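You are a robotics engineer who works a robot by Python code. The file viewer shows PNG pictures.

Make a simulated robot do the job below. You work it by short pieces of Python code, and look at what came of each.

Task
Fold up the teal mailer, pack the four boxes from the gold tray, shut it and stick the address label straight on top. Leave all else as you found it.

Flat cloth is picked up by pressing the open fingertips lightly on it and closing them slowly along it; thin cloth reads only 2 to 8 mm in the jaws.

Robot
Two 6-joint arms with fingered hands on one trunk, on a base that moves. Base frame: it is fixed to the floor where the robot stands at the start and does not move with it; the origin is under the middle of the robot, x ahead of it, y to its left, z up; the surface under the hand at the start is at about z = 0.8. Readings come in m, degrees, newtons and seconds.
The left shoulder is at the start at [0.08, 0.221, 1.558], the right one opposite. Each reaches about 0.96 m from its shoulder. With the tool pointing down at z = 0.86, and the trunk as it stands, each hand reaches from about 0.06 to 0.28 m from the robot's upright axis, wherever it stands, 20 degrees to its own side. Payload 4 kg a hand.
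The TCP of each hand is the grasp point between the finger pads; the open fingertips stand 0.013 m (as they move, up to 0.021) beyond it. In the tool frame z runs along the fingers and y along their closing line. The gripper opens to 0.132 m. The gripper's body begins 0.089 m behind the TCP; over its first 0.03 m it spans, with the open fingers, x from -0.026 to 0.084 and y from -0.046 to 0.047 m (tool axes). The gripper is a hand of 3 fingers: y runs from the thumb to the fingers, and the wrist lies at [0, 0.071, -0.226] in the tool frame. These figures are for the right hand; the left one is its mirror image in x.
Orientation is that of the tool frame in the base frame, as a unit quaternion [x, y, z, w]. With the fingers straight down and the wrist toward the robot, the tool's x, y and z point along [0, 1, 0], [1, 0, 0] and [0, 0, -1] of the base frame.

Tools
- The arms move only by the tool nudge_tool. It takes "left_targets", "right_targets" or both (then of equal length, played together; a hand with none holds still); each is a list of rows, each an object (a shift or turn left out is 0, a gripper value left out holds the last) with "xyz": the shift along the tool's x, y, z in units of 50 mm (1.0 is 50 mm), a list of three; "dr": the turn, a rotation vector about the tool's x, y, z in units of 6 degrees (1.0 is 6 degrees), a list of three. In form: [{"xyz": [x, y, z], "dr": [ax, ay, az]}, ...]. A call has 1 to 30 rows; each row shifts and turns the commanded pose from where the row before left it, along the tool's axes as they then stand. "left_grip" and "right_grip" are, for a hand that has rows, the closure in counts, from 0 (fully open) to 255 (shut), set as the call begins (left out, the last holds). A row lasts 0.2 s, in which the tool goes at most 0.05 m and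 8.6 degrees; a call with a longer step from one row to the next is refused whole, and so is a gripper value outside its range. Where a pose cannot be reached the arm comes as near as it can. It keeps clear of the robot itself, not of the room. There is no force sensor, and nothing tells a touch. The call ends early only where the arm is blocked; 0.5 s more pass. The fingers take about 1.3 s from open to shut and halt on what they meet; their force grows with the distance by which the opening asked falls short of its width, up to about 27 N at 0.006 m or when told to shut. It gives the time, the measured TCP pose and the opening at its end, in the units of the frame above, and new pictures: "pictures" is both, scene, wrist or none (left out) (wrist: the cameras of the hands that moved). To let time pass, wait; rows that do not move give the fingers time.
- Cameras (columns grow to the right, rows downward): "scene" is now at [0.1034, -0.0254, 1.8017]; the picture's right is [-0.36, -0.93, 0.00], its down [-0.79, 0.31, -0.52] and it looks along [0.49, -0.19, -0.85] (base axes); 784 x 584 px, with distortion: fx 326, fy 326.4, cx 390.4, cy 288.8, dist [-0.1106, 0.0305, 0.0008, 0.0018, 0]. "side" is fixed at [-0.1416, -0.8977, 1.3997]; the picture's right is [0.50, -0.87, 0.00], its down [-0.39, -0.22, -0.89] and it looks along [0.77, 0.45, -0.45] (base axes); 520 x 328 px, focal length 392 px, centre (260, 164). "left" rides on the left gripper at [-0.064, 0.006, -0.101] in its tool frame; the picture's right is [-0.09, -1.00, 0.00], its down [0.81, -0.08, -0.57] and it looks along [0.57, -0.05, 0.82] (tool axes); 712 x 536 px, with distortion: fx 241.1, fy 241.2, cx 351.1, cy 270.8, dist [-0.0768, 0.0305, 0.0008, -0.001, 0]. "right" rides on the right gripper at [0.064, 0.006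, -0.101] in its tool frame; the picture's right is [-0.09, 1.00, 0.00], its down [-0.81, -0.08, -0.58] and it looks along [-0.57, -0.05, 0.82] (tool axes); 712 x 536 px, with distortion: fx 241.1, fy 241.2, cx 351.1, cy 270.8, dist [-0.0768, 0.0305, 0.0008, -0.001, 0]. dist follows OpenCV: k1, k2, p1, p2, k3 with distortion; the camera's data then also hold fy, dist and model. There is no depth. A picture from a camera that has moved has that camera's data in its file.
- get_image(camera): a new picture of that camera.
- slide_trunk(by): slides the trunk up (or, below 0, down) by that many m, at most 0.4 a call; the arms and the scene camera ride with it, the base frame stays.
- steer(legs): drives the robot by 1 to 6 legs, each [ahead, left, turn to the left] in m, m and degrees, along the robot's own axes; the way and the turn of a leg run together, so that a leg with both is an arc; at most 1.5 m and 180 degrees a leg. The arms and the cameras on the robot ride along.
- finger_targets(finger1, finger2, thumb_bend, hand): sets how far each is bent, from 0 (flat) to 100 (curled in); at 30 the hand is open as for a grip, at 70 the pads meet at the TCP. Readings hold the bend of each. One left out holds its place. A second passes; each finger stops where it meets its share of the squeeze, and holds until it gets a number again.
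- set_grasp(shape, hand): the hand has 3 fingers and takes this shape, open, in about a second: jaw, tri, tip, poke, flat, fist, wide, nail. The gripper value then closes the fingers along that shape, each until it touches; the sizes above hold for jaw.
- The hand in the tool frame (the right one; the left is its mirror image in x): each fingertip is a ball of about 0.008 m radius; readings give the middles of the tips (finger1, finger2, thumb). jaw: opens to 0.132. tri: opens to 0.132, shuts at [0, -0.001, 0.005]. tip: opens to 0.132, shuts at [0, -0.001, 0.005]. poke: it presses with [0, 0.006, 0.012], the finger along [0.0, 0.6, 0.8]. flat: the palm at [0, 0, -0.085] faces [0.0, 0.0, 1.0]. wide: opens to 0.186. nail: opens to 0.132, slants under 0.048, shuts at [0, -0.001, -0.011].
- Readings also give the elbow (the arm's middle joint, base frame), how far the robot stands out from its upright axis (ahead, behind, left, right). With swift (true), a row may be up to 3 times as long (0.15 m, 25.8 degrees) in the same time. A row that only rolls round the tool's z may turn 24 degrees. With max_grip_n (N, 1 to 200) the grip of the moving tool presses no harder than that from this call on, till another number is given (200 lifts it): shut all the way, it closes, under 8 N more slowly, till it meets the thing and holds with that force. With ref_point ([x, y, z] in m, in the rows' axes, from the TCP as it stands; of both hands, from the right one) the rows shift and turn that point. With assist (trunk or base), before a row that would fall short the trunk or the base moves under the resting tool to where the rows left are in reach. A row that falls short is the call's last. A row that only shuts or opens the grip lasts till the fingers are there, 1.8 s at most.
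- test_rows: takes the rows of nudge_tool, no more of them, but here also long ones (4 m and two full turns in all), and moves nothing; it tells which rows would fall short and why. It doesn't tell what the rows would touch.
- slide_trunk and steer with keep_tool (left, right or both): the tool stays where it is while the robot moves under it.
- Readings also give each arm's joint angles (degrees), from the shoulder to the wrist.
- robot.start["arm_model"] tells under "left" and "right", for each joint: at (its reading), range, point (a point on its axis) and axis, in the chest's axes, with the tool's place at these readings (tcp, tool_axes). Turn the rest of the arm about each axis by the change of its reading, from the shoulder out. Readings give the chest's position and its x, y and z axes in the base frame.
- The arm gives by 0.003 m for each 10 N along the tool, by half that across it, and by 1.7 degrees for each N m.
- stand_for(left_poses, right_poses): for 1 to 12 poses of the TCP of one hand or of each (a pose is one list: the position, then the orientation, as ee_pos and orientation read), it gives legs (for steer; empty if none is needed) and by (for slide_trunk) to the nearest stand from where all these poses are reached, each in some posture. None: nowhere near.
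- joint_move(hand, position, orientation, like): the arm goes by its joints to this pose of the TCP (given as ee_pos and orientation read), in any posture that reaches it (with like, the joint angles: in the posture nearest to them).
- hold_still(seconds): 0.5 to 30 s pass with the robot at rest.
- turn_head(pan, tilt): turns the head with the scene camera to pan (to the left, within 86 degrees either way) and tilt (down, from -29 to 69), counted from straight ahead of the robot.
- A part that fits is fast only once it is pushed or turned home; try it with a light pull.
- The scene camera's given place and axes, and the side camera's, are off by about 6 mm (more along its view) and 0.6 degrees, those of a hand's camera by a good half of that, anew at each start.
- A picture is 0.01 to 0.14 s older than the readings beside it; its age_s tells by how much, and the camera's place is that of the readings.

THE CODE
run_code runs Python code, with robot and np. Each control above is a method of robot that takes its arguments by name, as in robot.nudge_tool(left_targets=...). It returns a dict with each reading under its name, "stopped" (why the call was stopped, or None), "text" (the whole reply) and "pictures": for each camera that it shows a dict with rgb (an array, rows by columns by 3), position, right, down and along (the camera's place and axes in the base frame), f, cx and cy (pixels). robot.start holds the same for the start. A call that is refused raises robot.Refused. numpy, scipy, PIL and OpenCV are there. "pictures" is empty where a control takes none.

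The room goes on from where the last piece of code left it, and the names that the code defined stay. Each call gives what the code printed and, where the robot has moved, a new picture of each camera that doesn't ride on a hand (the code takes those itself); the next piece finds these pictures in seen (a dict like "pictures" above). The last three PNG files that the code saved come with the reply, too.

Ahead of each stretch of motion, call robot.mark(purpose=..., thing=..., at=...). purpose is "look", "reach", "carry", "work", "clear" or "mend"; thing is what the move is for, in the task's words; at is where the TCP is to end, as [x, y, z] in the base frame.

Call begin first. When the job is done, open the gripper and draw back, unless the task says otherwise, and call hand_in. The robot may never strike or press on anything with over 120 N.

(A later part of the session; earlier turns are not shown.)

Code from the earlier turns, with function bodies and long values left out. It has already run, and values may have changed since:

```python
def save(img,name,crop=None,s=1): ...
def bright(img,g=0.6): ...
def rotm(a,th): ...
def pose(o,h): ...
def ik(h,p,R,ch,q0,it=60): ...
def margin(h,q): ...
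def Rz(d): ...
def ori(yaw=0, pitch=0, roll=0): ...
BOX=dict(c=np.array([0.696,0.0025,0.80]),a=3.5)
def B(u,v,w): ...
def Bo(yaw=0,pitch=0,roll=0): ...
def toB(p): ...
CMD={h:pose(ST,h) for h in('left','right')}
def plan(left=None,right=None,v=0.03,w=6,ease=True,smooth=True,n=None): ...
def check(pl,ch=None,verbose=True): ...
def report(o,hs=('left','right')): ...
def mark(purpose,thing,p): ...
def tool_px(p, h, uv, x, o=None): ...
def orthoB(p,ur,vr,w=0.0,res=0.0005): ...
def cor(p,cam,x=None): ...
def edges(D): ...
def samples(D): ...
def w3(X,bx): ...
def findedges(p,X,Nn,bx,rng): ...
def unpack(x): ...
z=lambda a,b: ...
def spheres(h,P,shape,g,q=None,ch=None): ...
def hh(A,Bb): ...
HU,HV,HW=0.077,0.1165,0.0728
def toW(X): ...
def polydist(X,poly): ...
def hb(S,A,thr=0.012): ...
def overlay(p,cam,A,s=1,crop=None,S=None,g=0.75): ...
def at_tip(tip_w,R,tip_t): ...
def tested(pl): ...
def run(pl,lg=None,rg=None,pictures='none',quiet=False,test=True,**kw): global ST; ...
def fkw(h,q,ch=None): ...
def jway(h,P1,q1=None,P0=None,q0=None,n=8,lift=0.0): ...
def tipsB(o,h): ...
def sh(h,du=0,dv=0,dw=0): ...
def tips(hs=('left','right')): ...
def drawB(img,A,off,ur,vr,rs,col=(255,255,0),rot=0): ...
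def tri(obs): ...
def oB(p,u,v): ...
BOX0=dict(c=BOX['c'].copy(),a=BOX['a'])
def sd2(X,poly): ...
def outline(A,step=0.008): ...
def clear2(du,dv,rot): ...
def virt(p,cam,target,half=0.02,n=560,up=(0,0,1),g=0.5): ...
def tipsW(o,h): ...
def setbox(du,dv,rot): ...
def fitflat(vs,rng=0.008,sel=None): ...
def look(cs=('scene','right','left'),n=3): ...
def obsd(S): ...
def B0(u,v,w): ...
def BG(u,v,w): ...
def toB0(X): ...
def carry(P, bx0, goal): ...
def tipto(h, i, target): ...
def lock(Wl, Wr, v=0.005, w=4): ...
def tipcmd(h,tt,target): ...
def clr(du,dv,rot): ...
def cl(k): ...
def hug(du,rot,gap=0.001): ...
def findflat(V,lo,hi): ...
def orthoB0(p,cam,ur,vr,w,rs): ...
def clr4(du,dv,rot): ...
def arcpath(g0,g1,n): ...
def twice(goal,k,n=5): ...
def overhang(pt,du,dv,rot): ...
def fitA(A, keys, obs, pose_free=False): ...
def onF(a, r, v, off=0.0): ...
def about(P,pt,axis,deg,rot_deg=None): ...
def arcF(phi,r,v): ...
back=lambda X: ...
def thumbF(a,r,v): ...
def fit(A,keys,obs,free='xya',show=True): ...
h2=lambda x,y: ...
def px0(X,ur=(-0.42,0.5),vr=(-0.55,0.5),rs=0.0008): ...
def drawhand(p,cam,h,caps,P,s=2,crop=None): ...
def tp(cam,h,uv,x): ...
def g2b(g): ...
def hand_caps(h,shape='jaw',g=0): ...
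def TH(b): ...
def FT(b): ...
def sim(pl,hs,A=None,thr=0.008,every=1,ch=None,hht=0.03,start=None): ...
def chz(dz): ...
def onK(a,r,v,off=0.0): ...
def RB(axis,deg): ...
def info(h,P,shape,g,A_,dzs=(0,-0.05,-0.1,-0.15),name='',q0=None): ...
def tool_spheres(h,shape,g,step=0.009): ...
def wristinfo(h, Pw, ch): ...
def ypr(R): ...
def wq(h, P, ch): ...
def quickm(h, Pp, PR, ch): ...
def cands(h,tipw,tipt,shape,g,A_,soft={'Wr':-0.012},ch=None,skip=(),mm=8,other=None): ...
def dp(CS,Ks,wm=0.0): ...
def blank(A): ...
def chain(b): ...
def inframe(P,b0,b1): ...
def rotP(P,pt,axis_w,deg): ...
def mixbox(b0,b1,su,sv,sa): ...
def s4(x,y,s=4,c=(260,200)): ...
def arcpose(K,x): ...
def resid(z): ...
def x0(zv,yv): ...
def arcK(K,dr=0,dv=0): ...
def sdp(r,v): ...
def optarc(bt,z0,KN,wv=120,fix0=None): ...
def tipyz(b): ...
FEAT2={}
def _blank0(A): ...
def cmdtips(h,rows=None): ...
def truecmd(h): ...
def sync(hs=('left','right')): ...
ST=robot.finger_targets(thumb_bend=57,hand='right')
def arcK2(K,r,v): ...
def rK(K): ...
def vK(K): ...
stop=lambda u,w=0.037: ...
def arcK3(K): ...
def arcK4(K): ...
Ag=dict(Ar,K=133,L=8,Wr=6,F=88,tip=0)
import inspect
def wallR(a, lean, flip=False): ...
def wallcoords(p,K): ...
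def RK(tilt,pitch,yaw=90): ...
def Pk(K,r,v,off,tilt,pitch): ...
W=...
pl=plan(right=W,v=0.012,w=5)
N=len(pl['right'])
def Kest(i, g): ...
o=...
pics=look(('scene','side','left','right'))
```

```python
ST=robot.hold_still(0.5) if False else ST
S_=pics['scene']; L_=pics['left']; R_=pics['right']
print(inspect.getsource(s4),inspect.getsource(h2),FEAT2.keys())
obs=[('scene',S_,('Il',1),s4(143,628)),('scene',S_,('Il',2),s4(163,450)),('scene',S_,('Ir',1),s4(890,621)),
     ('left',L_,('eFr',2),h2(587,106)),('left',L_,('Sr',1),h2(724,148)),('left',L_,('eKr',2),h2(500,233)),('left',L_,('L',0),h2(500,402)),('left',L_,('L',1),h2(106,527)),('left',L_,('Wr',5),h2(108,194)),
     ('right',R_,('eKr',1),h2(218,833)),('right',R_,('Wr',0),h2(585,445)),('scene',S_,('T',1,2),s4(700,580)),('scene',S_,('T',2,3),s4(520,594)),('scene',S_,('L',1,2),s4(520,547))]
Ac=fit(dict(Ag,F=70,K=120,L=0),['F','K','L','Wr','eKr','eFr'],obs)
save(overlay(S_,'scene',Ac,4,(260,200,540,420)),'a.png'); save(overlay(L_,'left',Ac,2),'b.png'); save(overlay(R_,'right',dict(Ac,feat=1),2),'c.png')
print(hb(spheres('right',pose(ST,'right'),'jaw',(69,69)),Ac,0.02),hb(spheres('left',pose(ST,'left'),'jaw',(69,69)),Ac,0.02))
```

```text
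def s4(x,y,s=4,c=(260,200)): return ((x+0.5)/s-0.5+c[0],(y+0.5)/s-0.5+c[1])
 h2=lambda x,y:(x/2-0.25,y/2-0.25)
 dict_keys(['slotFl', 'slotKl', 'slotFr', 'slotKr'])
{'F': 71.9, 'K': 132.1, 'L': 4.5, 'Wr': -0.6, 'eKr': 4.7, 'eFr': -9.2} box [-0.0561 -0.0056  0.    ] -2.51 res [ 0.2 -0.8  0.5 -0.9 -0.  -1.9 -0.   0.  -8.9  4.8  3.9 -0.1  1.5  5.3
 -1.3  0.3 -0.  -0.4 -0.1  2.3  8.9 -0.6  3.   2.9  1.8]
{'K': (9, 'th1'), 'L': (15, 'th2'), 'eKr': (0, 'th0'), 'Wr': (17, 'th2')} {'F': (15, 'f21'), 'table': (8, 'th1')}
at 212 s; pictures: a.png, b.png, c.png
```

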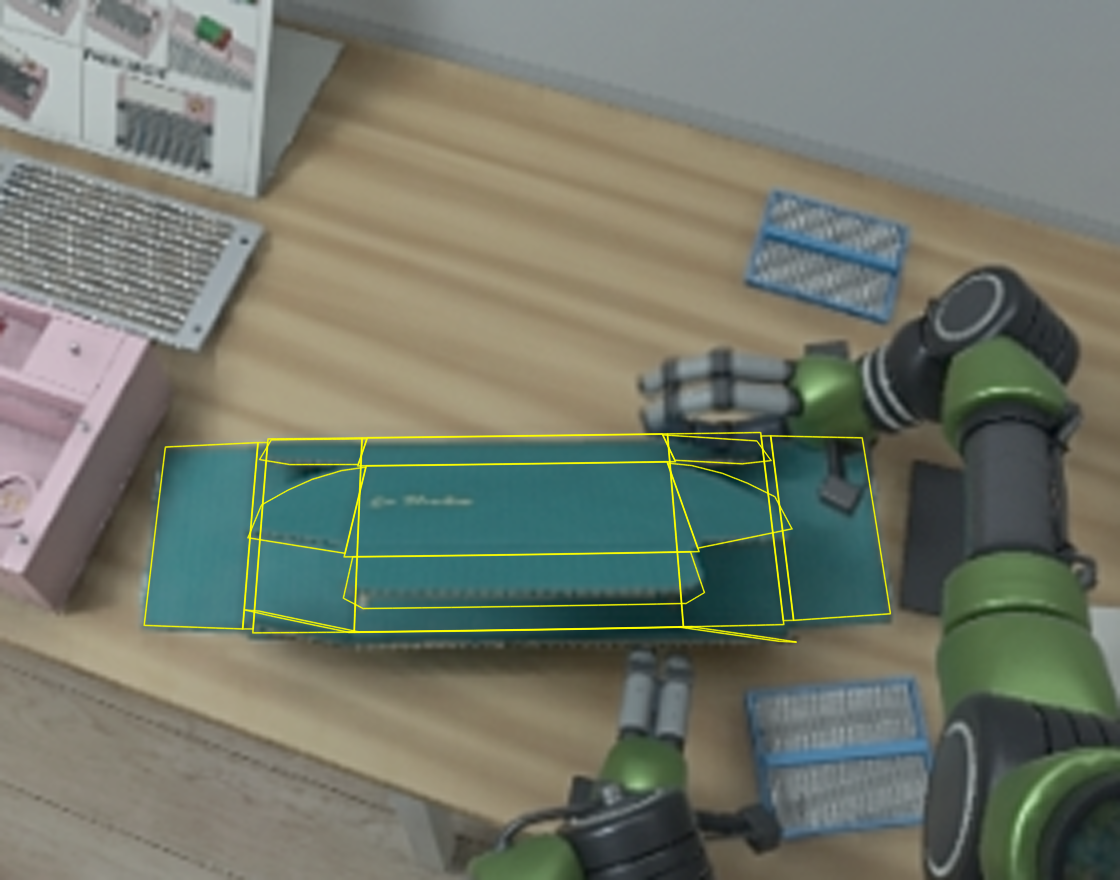

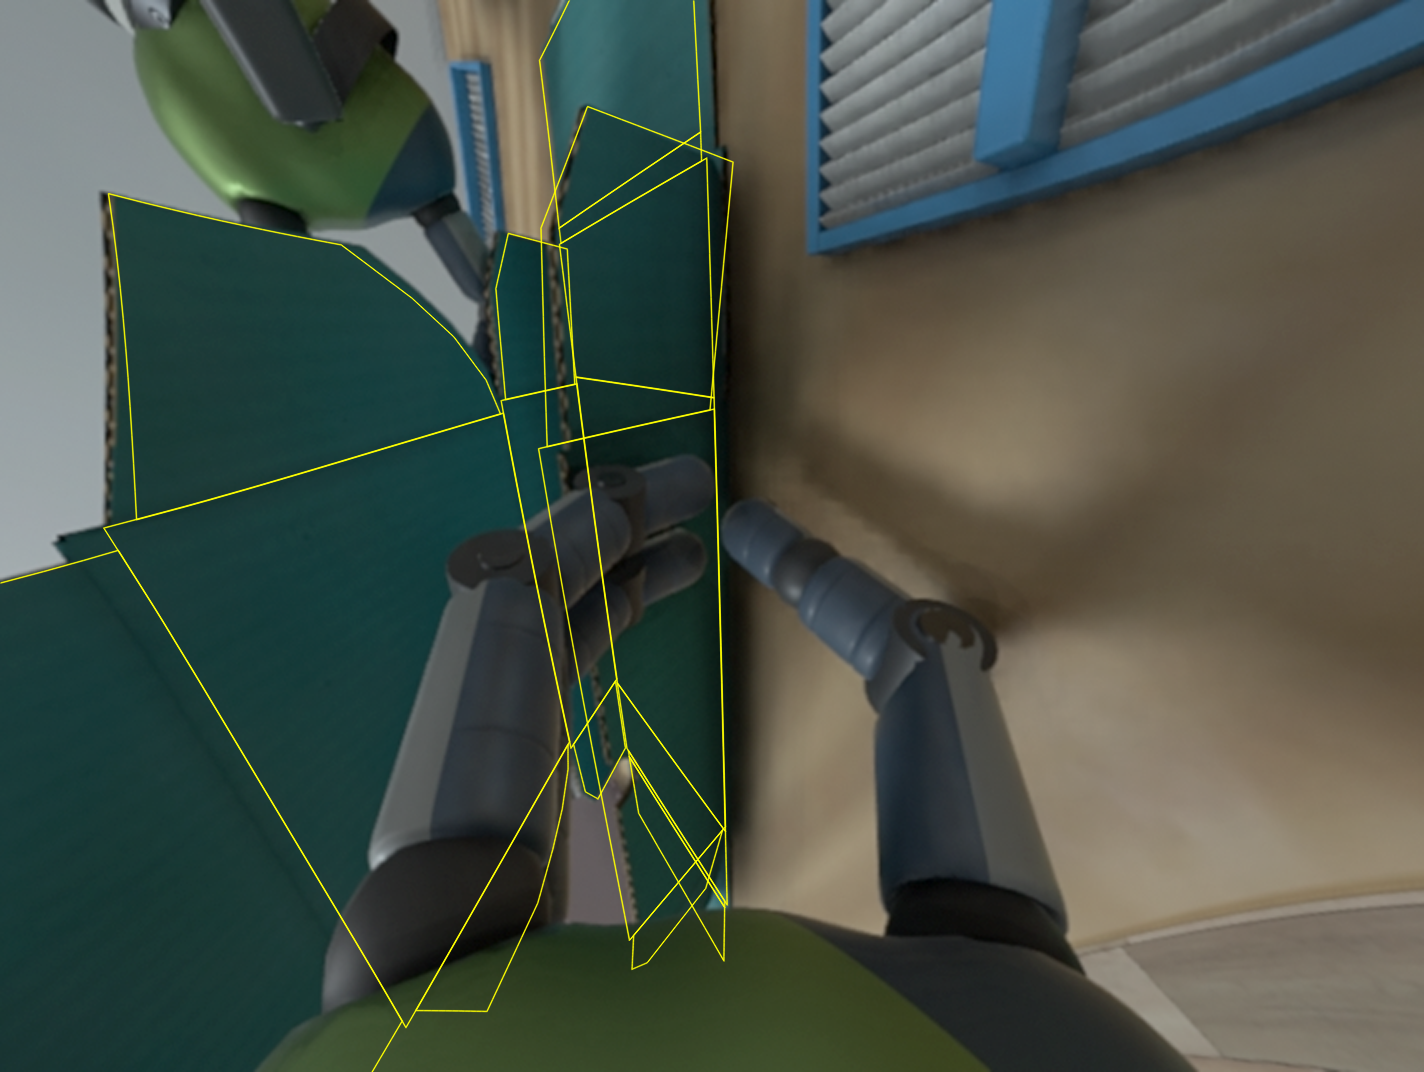

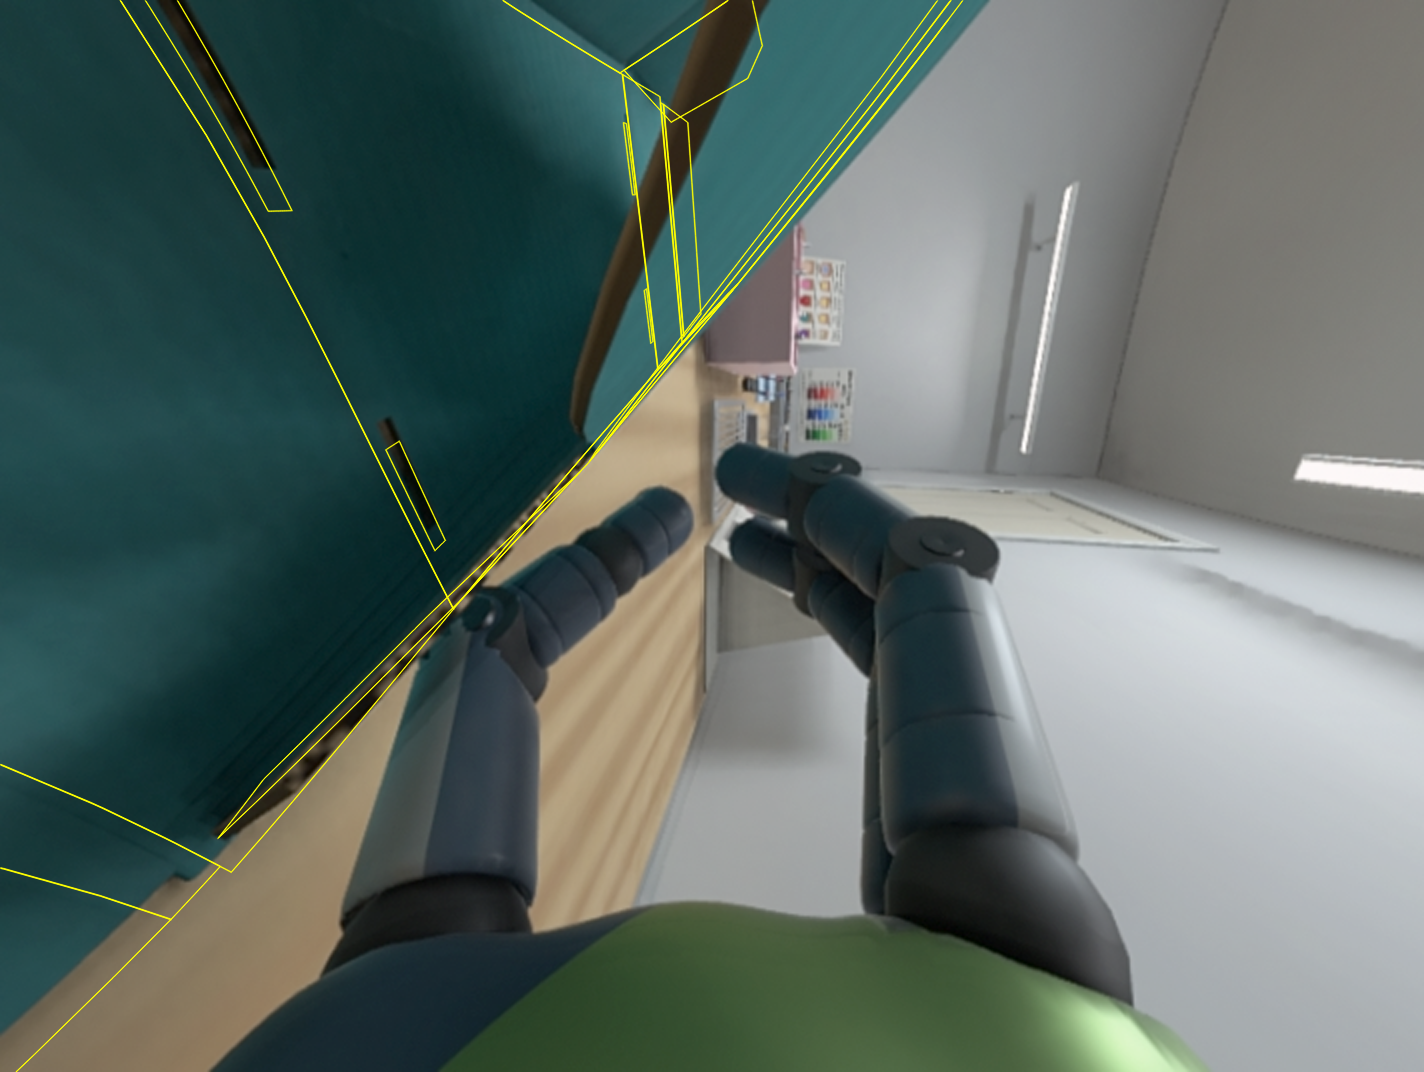

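```python
print(FEAT2['slotKr'],FEAT2['slotFr'])
obs=[('scene',S_,('Il',1),s4(143,628)),('scene',S_,('Il',2),s4(163,450)),('scene',S_,('Ir',1),s4(890,621)),
     ('left',L_,('eFr',2),h2(587,106)),('left',L_,('eFr',1),h2(722,160)),('left',L_,('eKr',2),h2(500,233)),('left',L_,('L',0),h2(500,402)),('left',L_,('Wr',6),h2(106,527)),('left',L_,('Wr',5),h2(108,194)),
     ('right',R_,('eKr',2),h2(218,833)),('right',R_,('Wr',0),h2(585,445)),('right',R_,('Sr',2),h2(185,878)),('scene',S_,('T',2,3),s4(520,594)),('scene',S_,('L',1,2),s4(520,547)),('scene',S_,('F',1,2),s4(520,646))]
Ac=fit(dict(Ac,eFr=0),['F','K','L','Wr','eKr'],obs)
save(overlay(S_,'scene',Ac,4,(260,200,540,420)),'a.png'); save(np.hstack([overlay(L_,'left',Ac,1.25),overlay(R_,'right',dict(Ac,feat=1),1.25)]),'c.png')
print(hb(spheres('right',pose(ST,'right'),'jaw',(69,69)),Ac,0.02),hb(spheres('left',pose(ST,'left'),'jaw',(69,69)),Ac,0.02))
print(toB(CMD['right'][0]),ypr(CMD['right'][1]),wallcoords(CMD['right'][0],Ac['K']))
c=toB0(BOX['c']); print(clear2(c[0],c[1],BOX['a']-BOX0['a']))
```

```text
[[ 0.025 -0.109  0.   ]
 [ 0.057 -0.109  0.   ]
 [ 0.057 -0.114  0.   ]
 [ 0.025 -0.114  0.   ]] [[-0.025 -0.109  0.   ]
 [-0.057 -0.109  0.   ]
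 [-0.057 -0.114  0.   ]
 [-0.025 -0.114  0.   ]]
{'F': 63.7, 'K': 131.8, 'L': 2.4, 'Wr': 7.6, 'eKr': 3.7} box [-0.0563 -0.0075  0.    ] -4.18 res [  0.4  -3.4   2.1  -3.1   0.3   0.7  -0.2  -1.2  -4.8   1.7   3.1  -4.8
   1.2   2.9   0.3  -1.9   0.3  -3.1   2.5 -23.2   6.5  -3.8  -0.9   5.1
  -1.   -0.8  -0.1]
{'K': (9, 'th1'), 'L': (18, 'th2'), 'eKr': (2, 'th0'), 'Wr': (19, 'th2')} {'F': (2, 'f21'), 'eFr': (11, 'f11'), 'table': (8, 'th1')}
[ 0.05346879 -0.10032928  0.0746015 ] ('z', [-0.01, 0.98, -0.2], 'y', [-0.02, 0.2, 0.98]) (np.float64(0.07130334901604952), np.float64(-0.1003292785680274), np.float64(-0.031170391232728904))
{'pink': 0.014489639282386602, 'grille': 0.04705950955258721, 'cardL': 0.0641766101352433, 'filtF': 0.03665004372071551, 'pad1': 0.0011725081564884303, 'pad2': 0.054567816759398285, 'filtB': 0.013973611569432417, 'cardR': 0.13774850926162843, 'wall': 0.028875623968935765}
at 212 s; pictures: a.png, c.png
```

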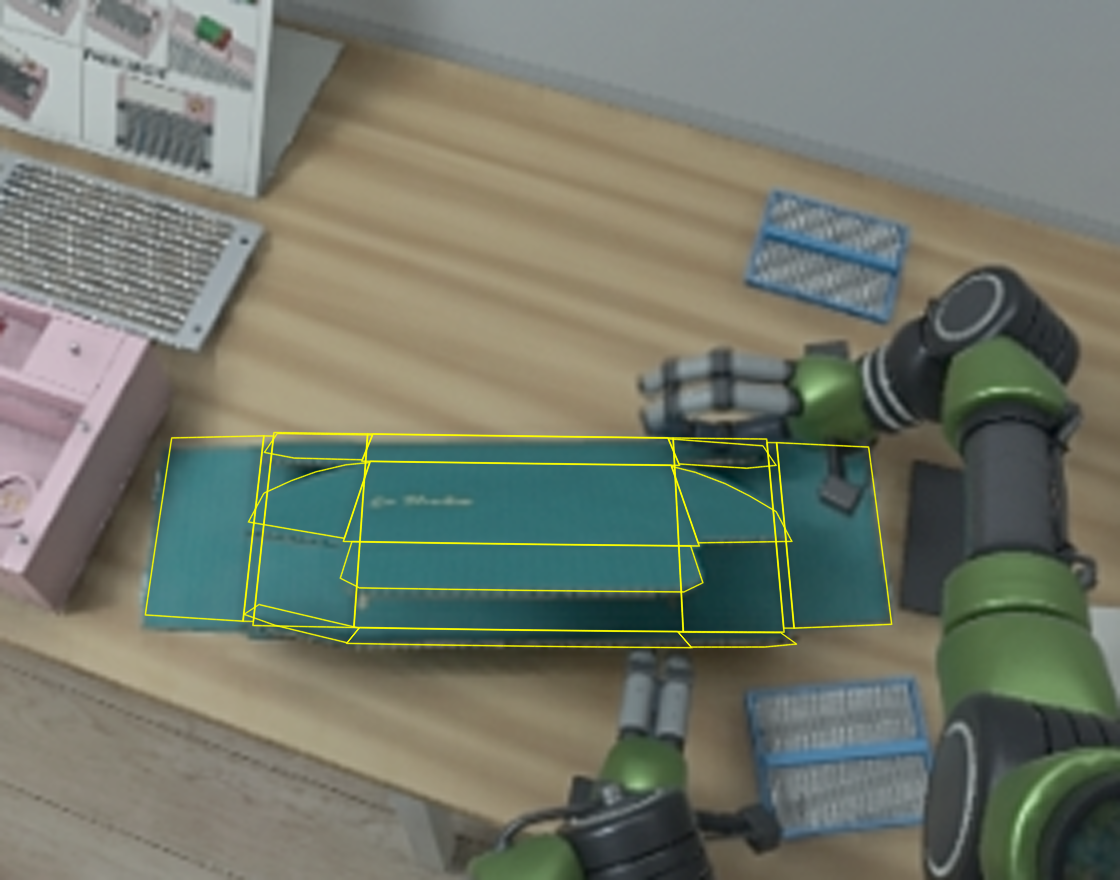

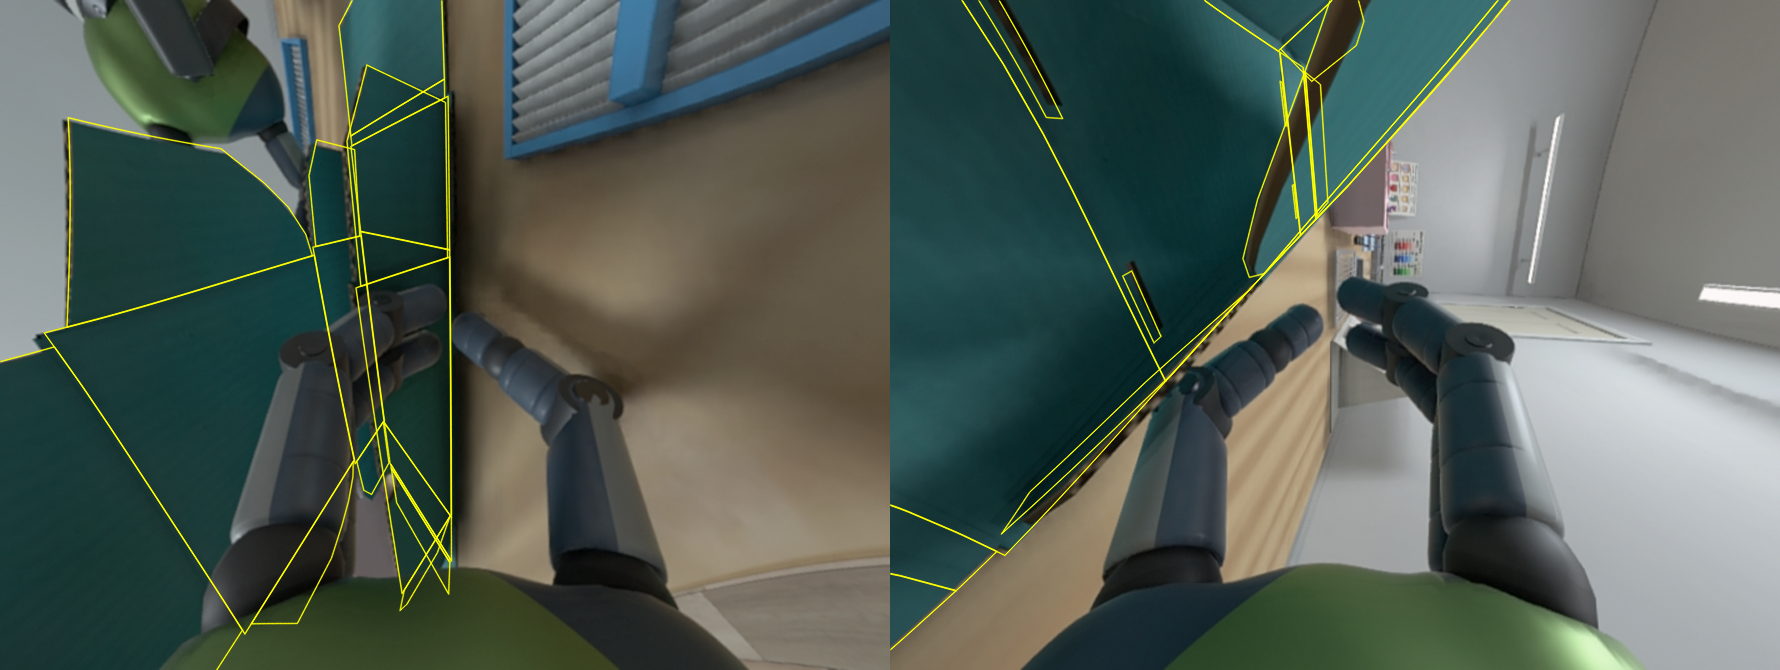

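```python
obs[9]=('right',R_,('eKr',1),h2(218,833))
Ac=fit(dict(Ac,eFr=0),['F','K','L','Wr','eKr'],obs)
KN_=np.array([0,-0.040,-0.046]); P0=CMD['right']; r0,v0,o0=wallcoords(P0[0]+P0[1]@KN_,Ac['K']); print(r0,v0,o0)
W=[at_tip(onK(K,r0+dr,v0+dv,o0),RK(t,p),KN_) for K,dr,dv,t,p in ((120,0.0,0,0,77),(110,0.001,0,0,74),(100,0.002,-0.002,-2,70))]
print([np.round(wallcoords(P[0],K),3) for P,K in zip(W,(120,110,100))])
W+=[Pk(87,0.064,-0.122,-0.021,-8,64),Pk(76,0.055,-0.146,-0.023,-12,59),Pk(69,0.05,-0.162,-0.028,-12,57)]
pl=plan(right=W,v=0.010,w=5); N=len(pl['right'])
for i in range(0,N,2): print(i,Kest(i,(69,69)),toB(pl['right'][i][0]).round(3))
sim(pl,{'left':('jaw',250,250),'right':('jaw',250,250)},None,every=3)
mark('clear','teal mailer: ease the back wall off',W[-1][0])
o=run(pl); report(o)
pics=look(('scene','side','left','right'))
save(bright(pics['scene']['rgb'],0.75),'a.png',(260,140,540,420),4)
save(bright(pics['left']['rgb'],0.6),'b.png',None,2)
save(bright(pics['right']['rgb'],0.6),'c.png',None,2)
```

```text
{'F': 64.2, 'K': 131.1, 'L': 3.4, 'Wr': 7.5, 'eKr': -0.5} box [-0.0583 -0.0063  0.    ] -3.83 res [ 0.1 -2.1  1.4 -2.1  0.1  0.8 -0.2 -0.5 -4.   2.5 -2.1 -2.9  1.   4.4
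 -0.3  0.4  0.2 -1.5 -1.4 11.1  8.3 -6.5  2.6 -1.3  0.  -0.   0.4]
0.04742963165077203 -0.15466736167491346 -0.012169884450949096
[array([ 0.072, -0.101, -0.026]), array([ 0.073, -0.099, -0.021]), array([ 0.071, -0.1  , -0.017])]
0 (np.float64(124.0), 'eKr', 'th0', 0.034) [ 0.061 -0.101  0.076]
2 (np.float64(106.0), 'eKr', 'th0', 0.038) [ 0.076 -0.099  0.075]
4 (np.float64(94.0), 'L', 'f12', 0.037) [ 0.091 -0.105  0.069]
6 (np.float64(85.0), 'K', 'f12', 0.034) [ 0.103 -0.123  0.062]
8 (np.float64(77.0), 'eKr', 'f12', 0.027) [ 0.11  -0.139  0.053]
10 (np.float64(70.0), 'eKr', 'f12', 0.019) [ 0.117 -0.152  0.043]
12 (np.float64(64.0), 'eKr', 'f12', 0.013) [ 0.122 -0.162  0.036]
right rows 13 min margin 25 max err 0.0002 max joint step 4 end q [  11.   37.    0.   30.   15.  -83. -102.]
right box [ 0.1219 -0.1637  0.0374] err mm [-0.1 -1.7  1.1] deg 0.3 w 0.0021 bend [69.0, 69.0, 69.0]
left box [-0.1227 -0.0909  0.0322] err mm [0.3 1.2 0.1] deg 0.1 w 0.0023 bend [69.0, 69.0, 69.0]
right box [ 0.1219 -0.1637  0.0374] err mm [-0.1 -1.7  1.1] deg 0.3 w 0.0021 bend [69.0, 69.0, 69.0]
at 216 s; pictures: scene, side, a.png, b.png, c.png
```

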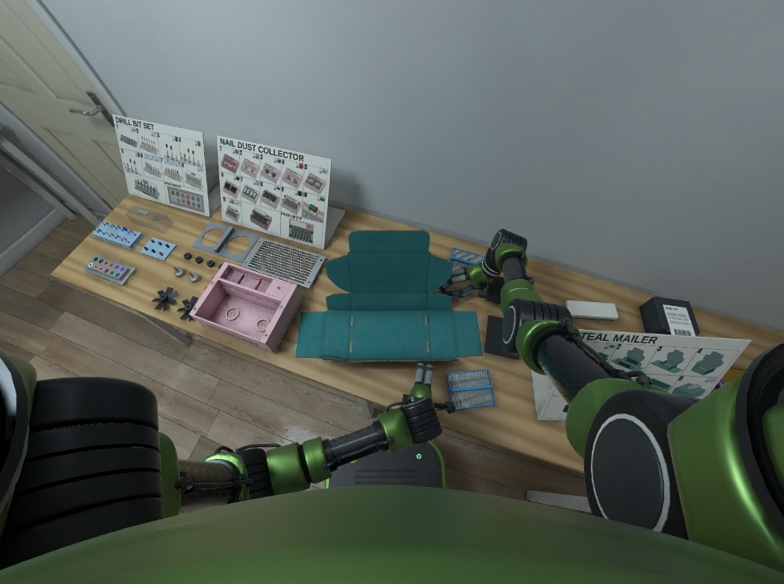

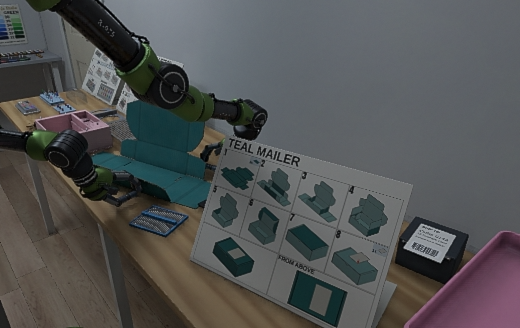

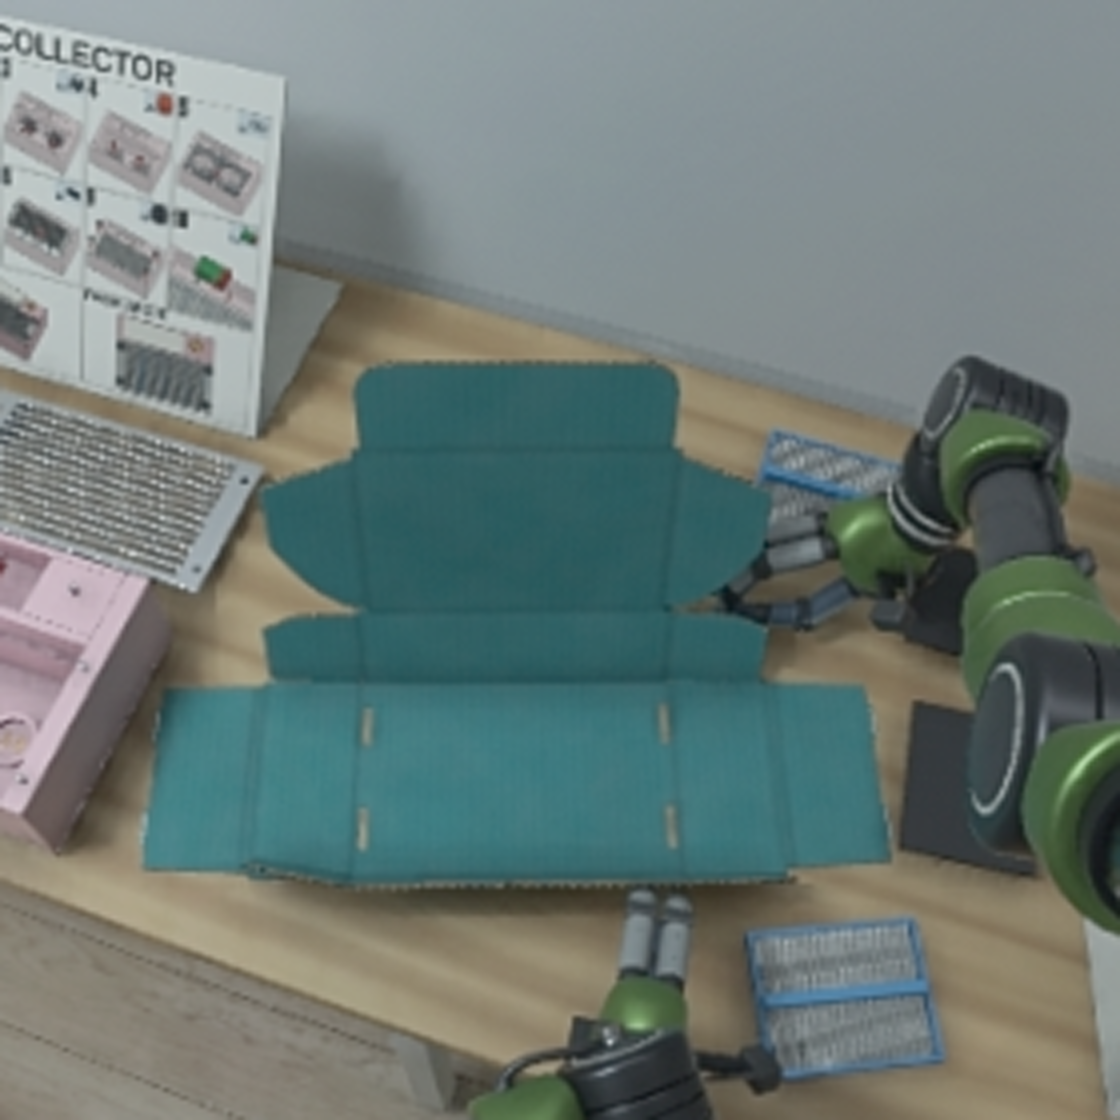

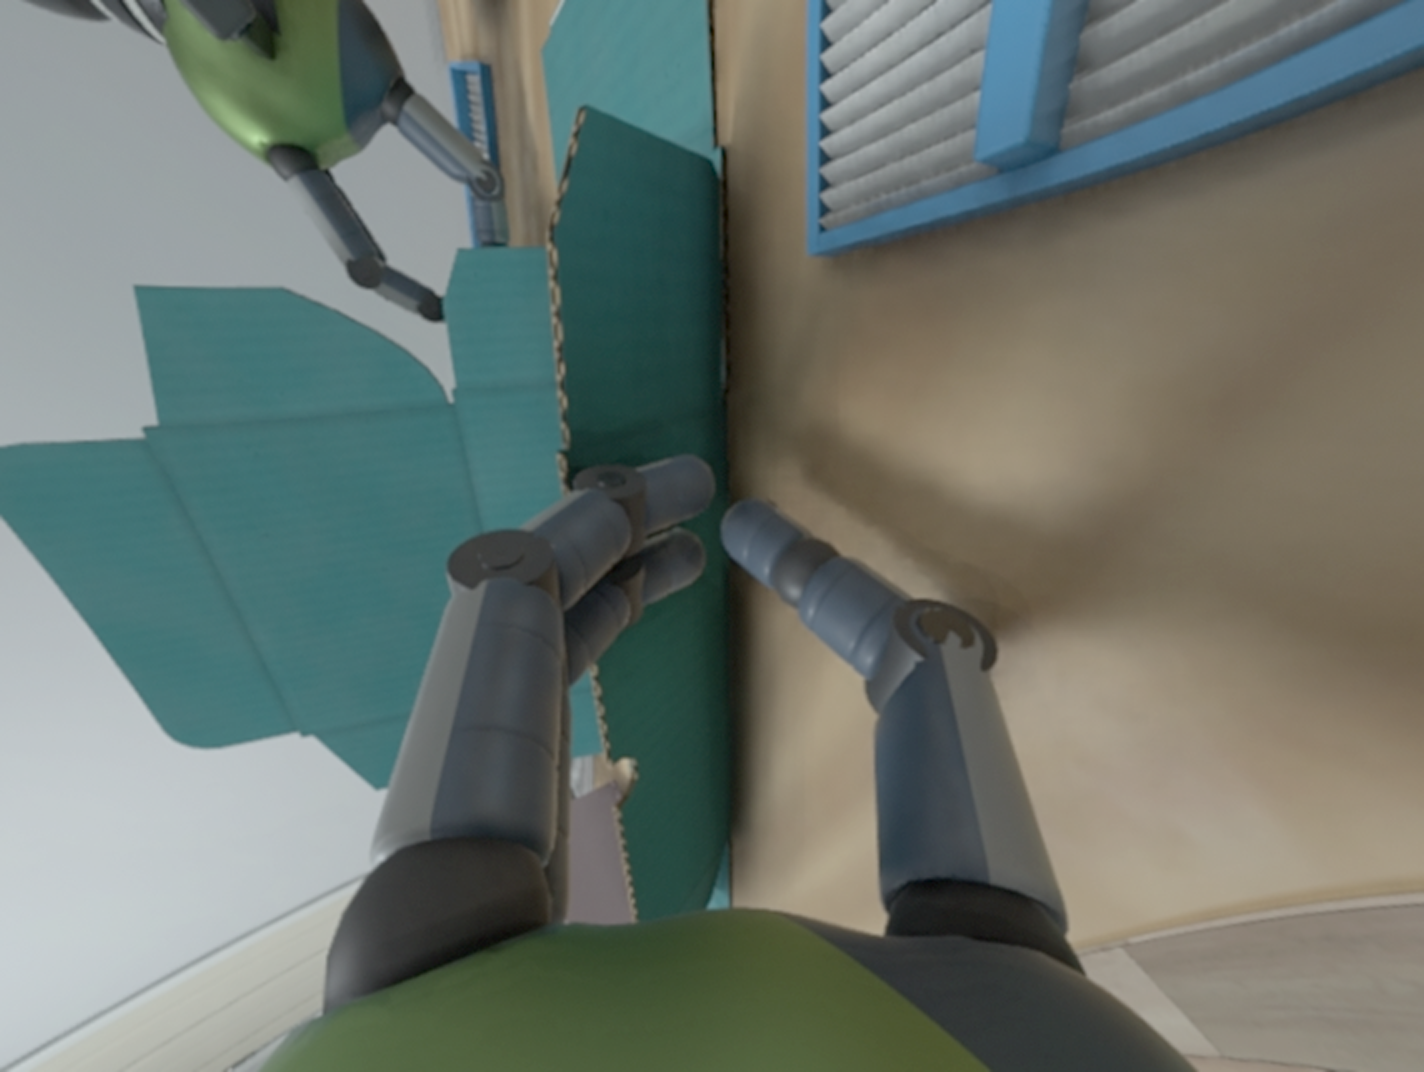

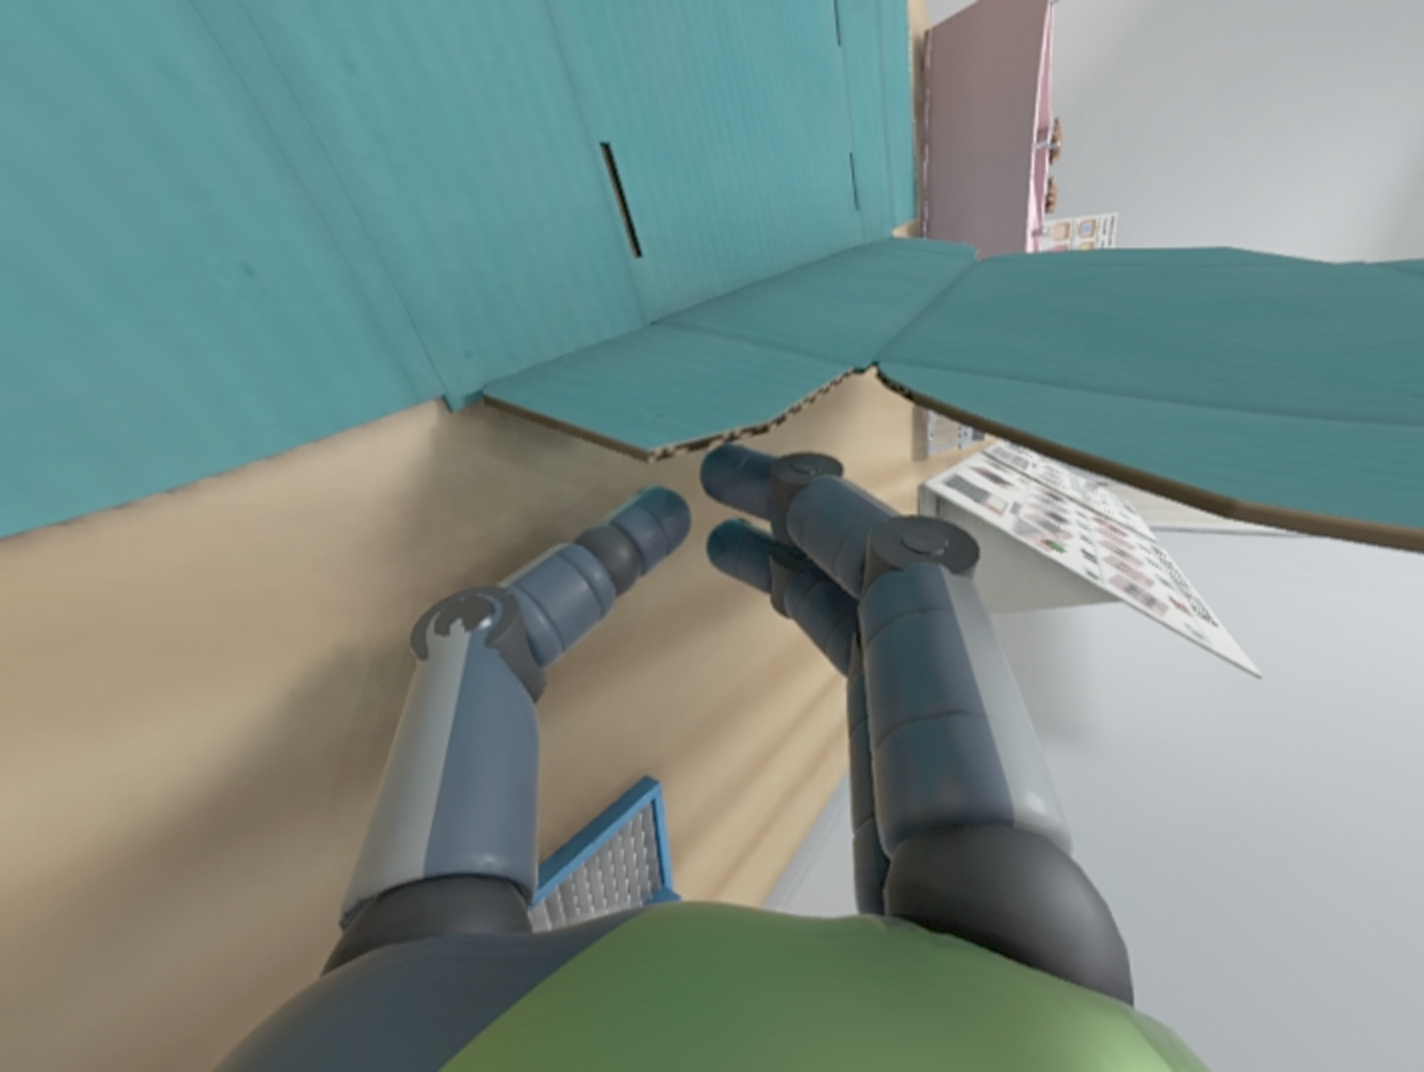

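```python
S_=pics['scene']; L_=pics['left']; R_=pics['right']; s5=lambda x,y:s4(x,y,4,(260,140))
obs=[('scene',S_,('Il',1),s5(145,869)),('scene',S_,('Il',2),s5(163,689)),('scene',S_,('Ir',1),s5(890,861)),('scene',S_,('Ir',2),s5(864,686)),
     ('left',L_,('eFr',2),h2(587,106)),('left',L_,('eKr',2),h2(458,249)),('left',L_,('L',0),h2(452,404)),('left',L_,('Wr',5),h2(136,286)),('left',L_,('L',1),h2(144,428)),
     ('right',R_,('eKr',2),h2(652,455)),('right',R_,('eKr',1),h2(486,395)),('right',R_,('L',0),h2(877,366)),('right',R_,('Sr',2),h2(452,408)),
     ('scene',S_,('T',2,3),s5(520,363)),('scene',S_,('L',1,2),s5(520,450)),('scene',S_,('L',3,0),s5(520,610)),('scene',S_,('F',1,2),s5(520,886)),('scene',S_,('Wl',5),s5(263,491)),('scene',S_,('eKl',2),s5(264,631))]
Ac=fit(dict(Ac,K=70,L=0,eKr=0),['F','K','L','Wr','eKr','T'],obs)
save(overlay(S_,'scene',Ac,4,(260,140,540,420)),'a.png'); save(np.hstack([overlay(L_,'left',Ac,1.25),overlay(R_,'right',dict(Ac,feat=1),1.25)]),'c.png')
print(hb(spheres('right',pose(ST,'right'),'jaw',(69,69)),Ac,0.02),hb(spheres('left',pose(ST,'left'),'jaw',(69,69)),Ac,0.02))
```

```text
{'F': 64.1, 'K': 71.3, 'L': 3.8, 'Wr': 6.2, 'eKr': 1.8, 'T': 0.5} box [-0.0597 -0.0056  0.    ] -2.96 res [-0.6 -0.4  0.6 -0.1  0.1  0.1 -0.1 -0.4 -0.4 -0.3 -0.7  0.4  0.7 -0.3
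  0.  -0.2 -0.5 -0.2  0.9  0.2 -5.   0.2 -1.3 -0.7  4.7 -0.6  0.  -0.6
  0.4  1.1 -0.8 -1.9 -0.3 -0.6]
{'eKr': (9, 'f11'), 'table': (14, 'th1')} {'F': (1, 'f21'), 'eFr': (11, 'f11'), 'table': (8, 'th1')}
at 216 s; pictures: a.png, c.png
```

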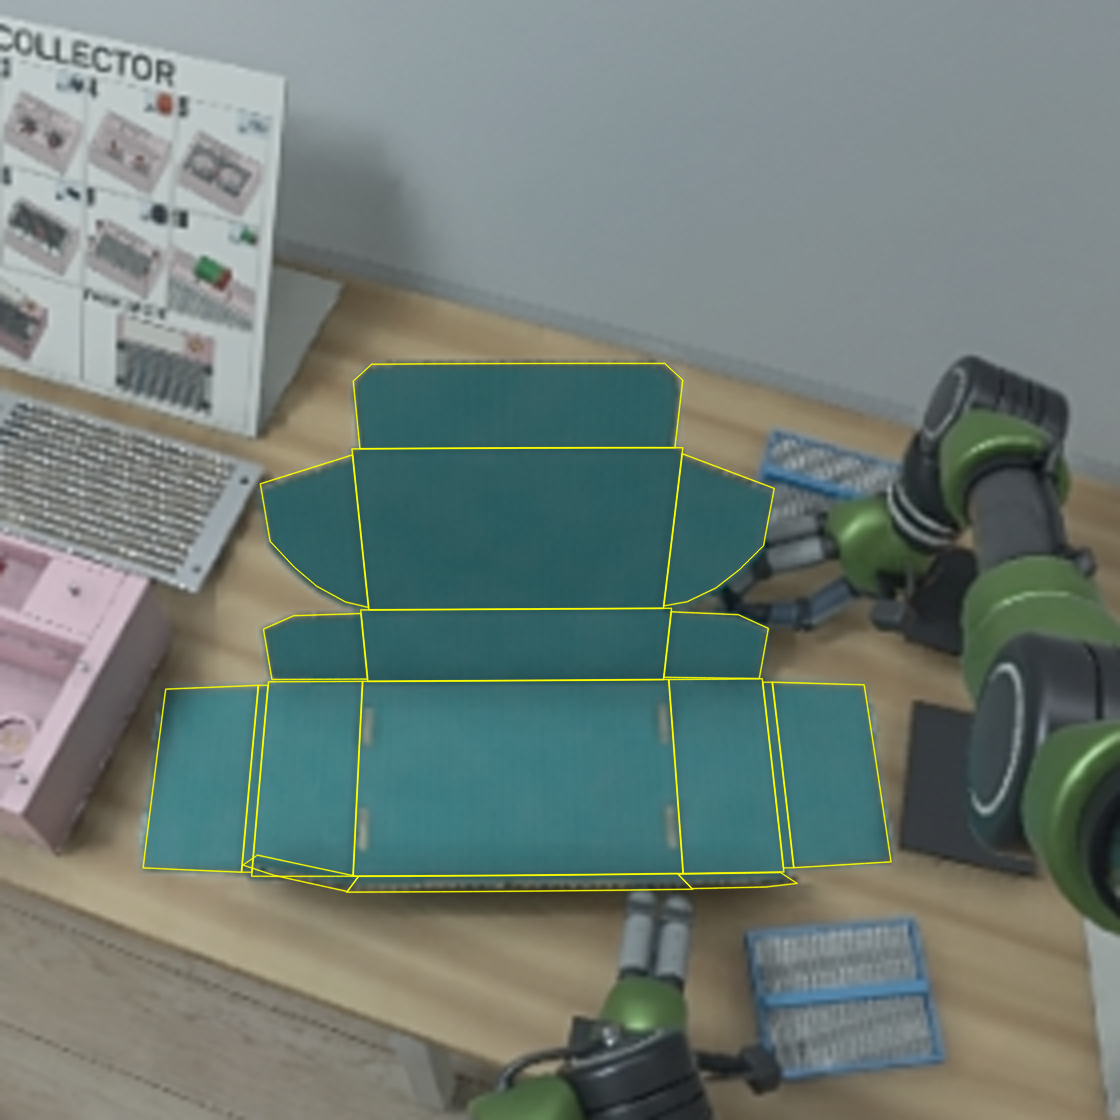

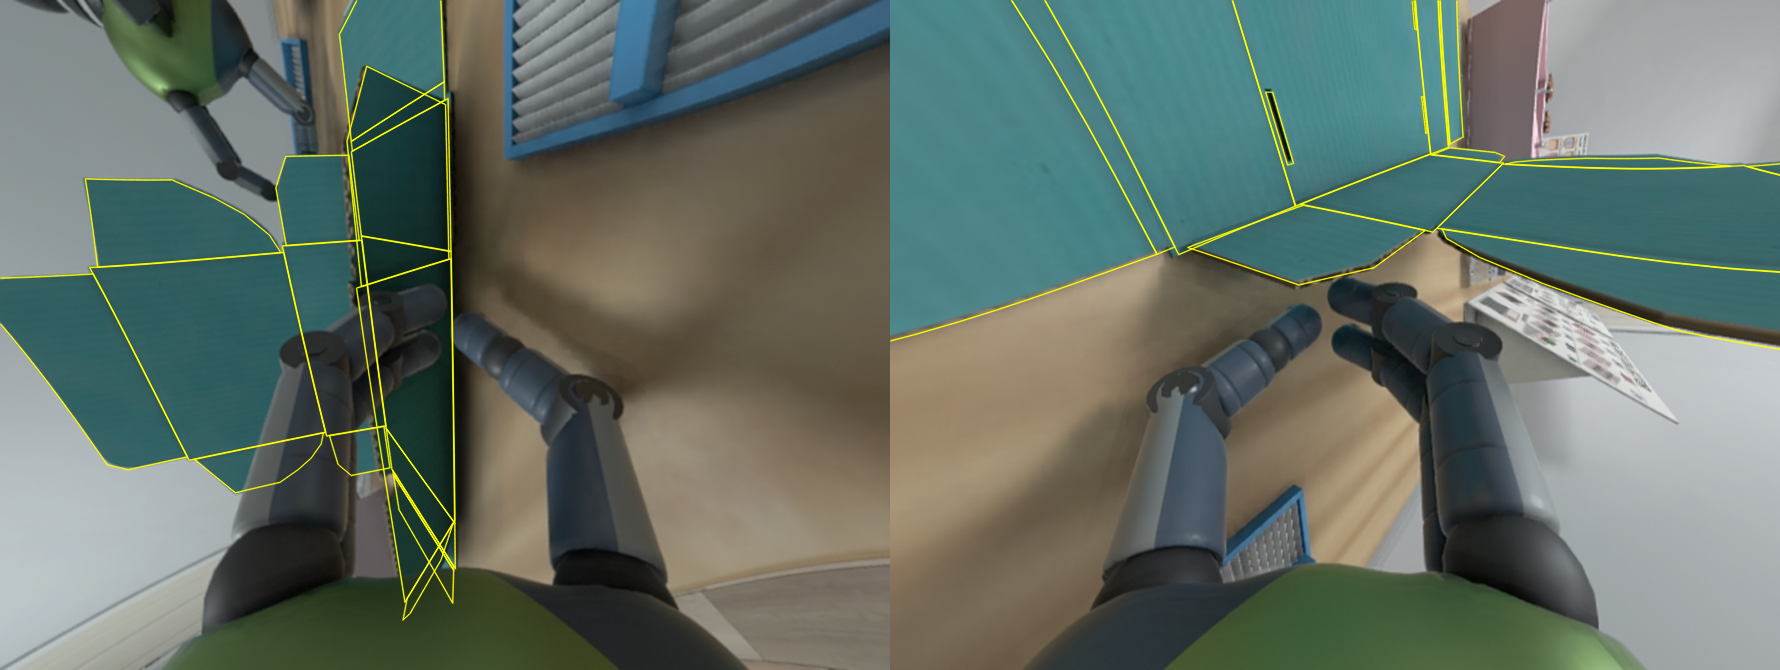

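```python
Ac.update(F=65,eKr=0,T=0,Wl=4); A=dict(Ac)
def Pf(a,r,v,lean,off=0.001,da=0): return (onF(a,r,v,off),wallR(a+da,lean))
P0=CMD['left']
W=[(P0[0]+Rz(BOX['a'])@[-0.02,0.025,0.035],Bo(-16,50,-3)),(onF(65,0.108,-0.005,-0.008),wallR(58,-14)),Pf(65,0.092,0.05,-20,da=-2),Pf(65,0.052,0.045,-20,da=-1)]
pl=plan(left=W,v=0.022,w=5)
sim(pl,{'left':('jaw',250,160),'right':('jaw',250,250)},A,thr=0.012)
```

```text
left rows 13 min margin 10 max err 0.0000 max joint step 8 end q [ -23.  -16.    0.  109.   21. -101.   15.]
0  L{F: (0, f22), eFr: (12, f12)}
1  L{F: (4, f22)}
at 216 s; pictures: none, as the robot has not moved
```

```python
W=[(P0[0]+Rz(BOX['a'])@[-0.026,0.02,0.025],Bo(-17,52,-3)),(onF(65,0.106,-0.005,-0.008),wallR(58,-14)),Pf(65,0.092,0.05,-20,da=-2),Pf(65,0.052,0.045,-20,da=-1)]
pl=plan(left=W,v=0.022,w=5)
sim(pl,{'left':('jaw',250,195),'right':('jaw',250,250)},A,thr=0.008)
mark('reach','teal mailer: front wall, to hold it',W[-1][0])
o=run(pl,lg=195)
pics=look(('scene','left','right'))
save(overlay(pics['scene'],'scene',A,4,(260,200,540,420)),'a.png'); save(np.hstack([overlay(pics['left'],'left',A,1.25),overlay(pics['right'],'right',A,1.25)]),'c.png'); tips()
```

```text
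left rows 13 min margin 11 max err 0.0000 max joint step 8 end q [ -23.  -16.    0.  109.   21. -101.   15.]
0  L{F: (4, f22)}
left box [-0.0984  0.0463  0.0477] err mm [0.6 1.3 0.5] deg 0.2 w 0.0299 bend [60.0, 60.0, 61.0]
   left tipsB [[-0.076, 0.0329, 0.0571], [-0.0731, 0.0554, 0.0489], [-0.119, 0.045, 0.0335]] tool [[-0.0121, 0.0243, 0.0058], [0.012, 0.0233, 0.0063], [0.0001, -0.0247, 0.0039]]
   right tipsB [[0.1117, -0.1555, 0.0444], [0.1353, -0.1557, 0.0392], [0.1198, -0.1674, 0.027]] tool [[0.0117, 0.009, 0.005], [-0.0124, 0.009, 0.0053], [-0.0001, -0.0102, 0.0035]]
at 219 s; pictures: scene, side, a.png, c.png
```

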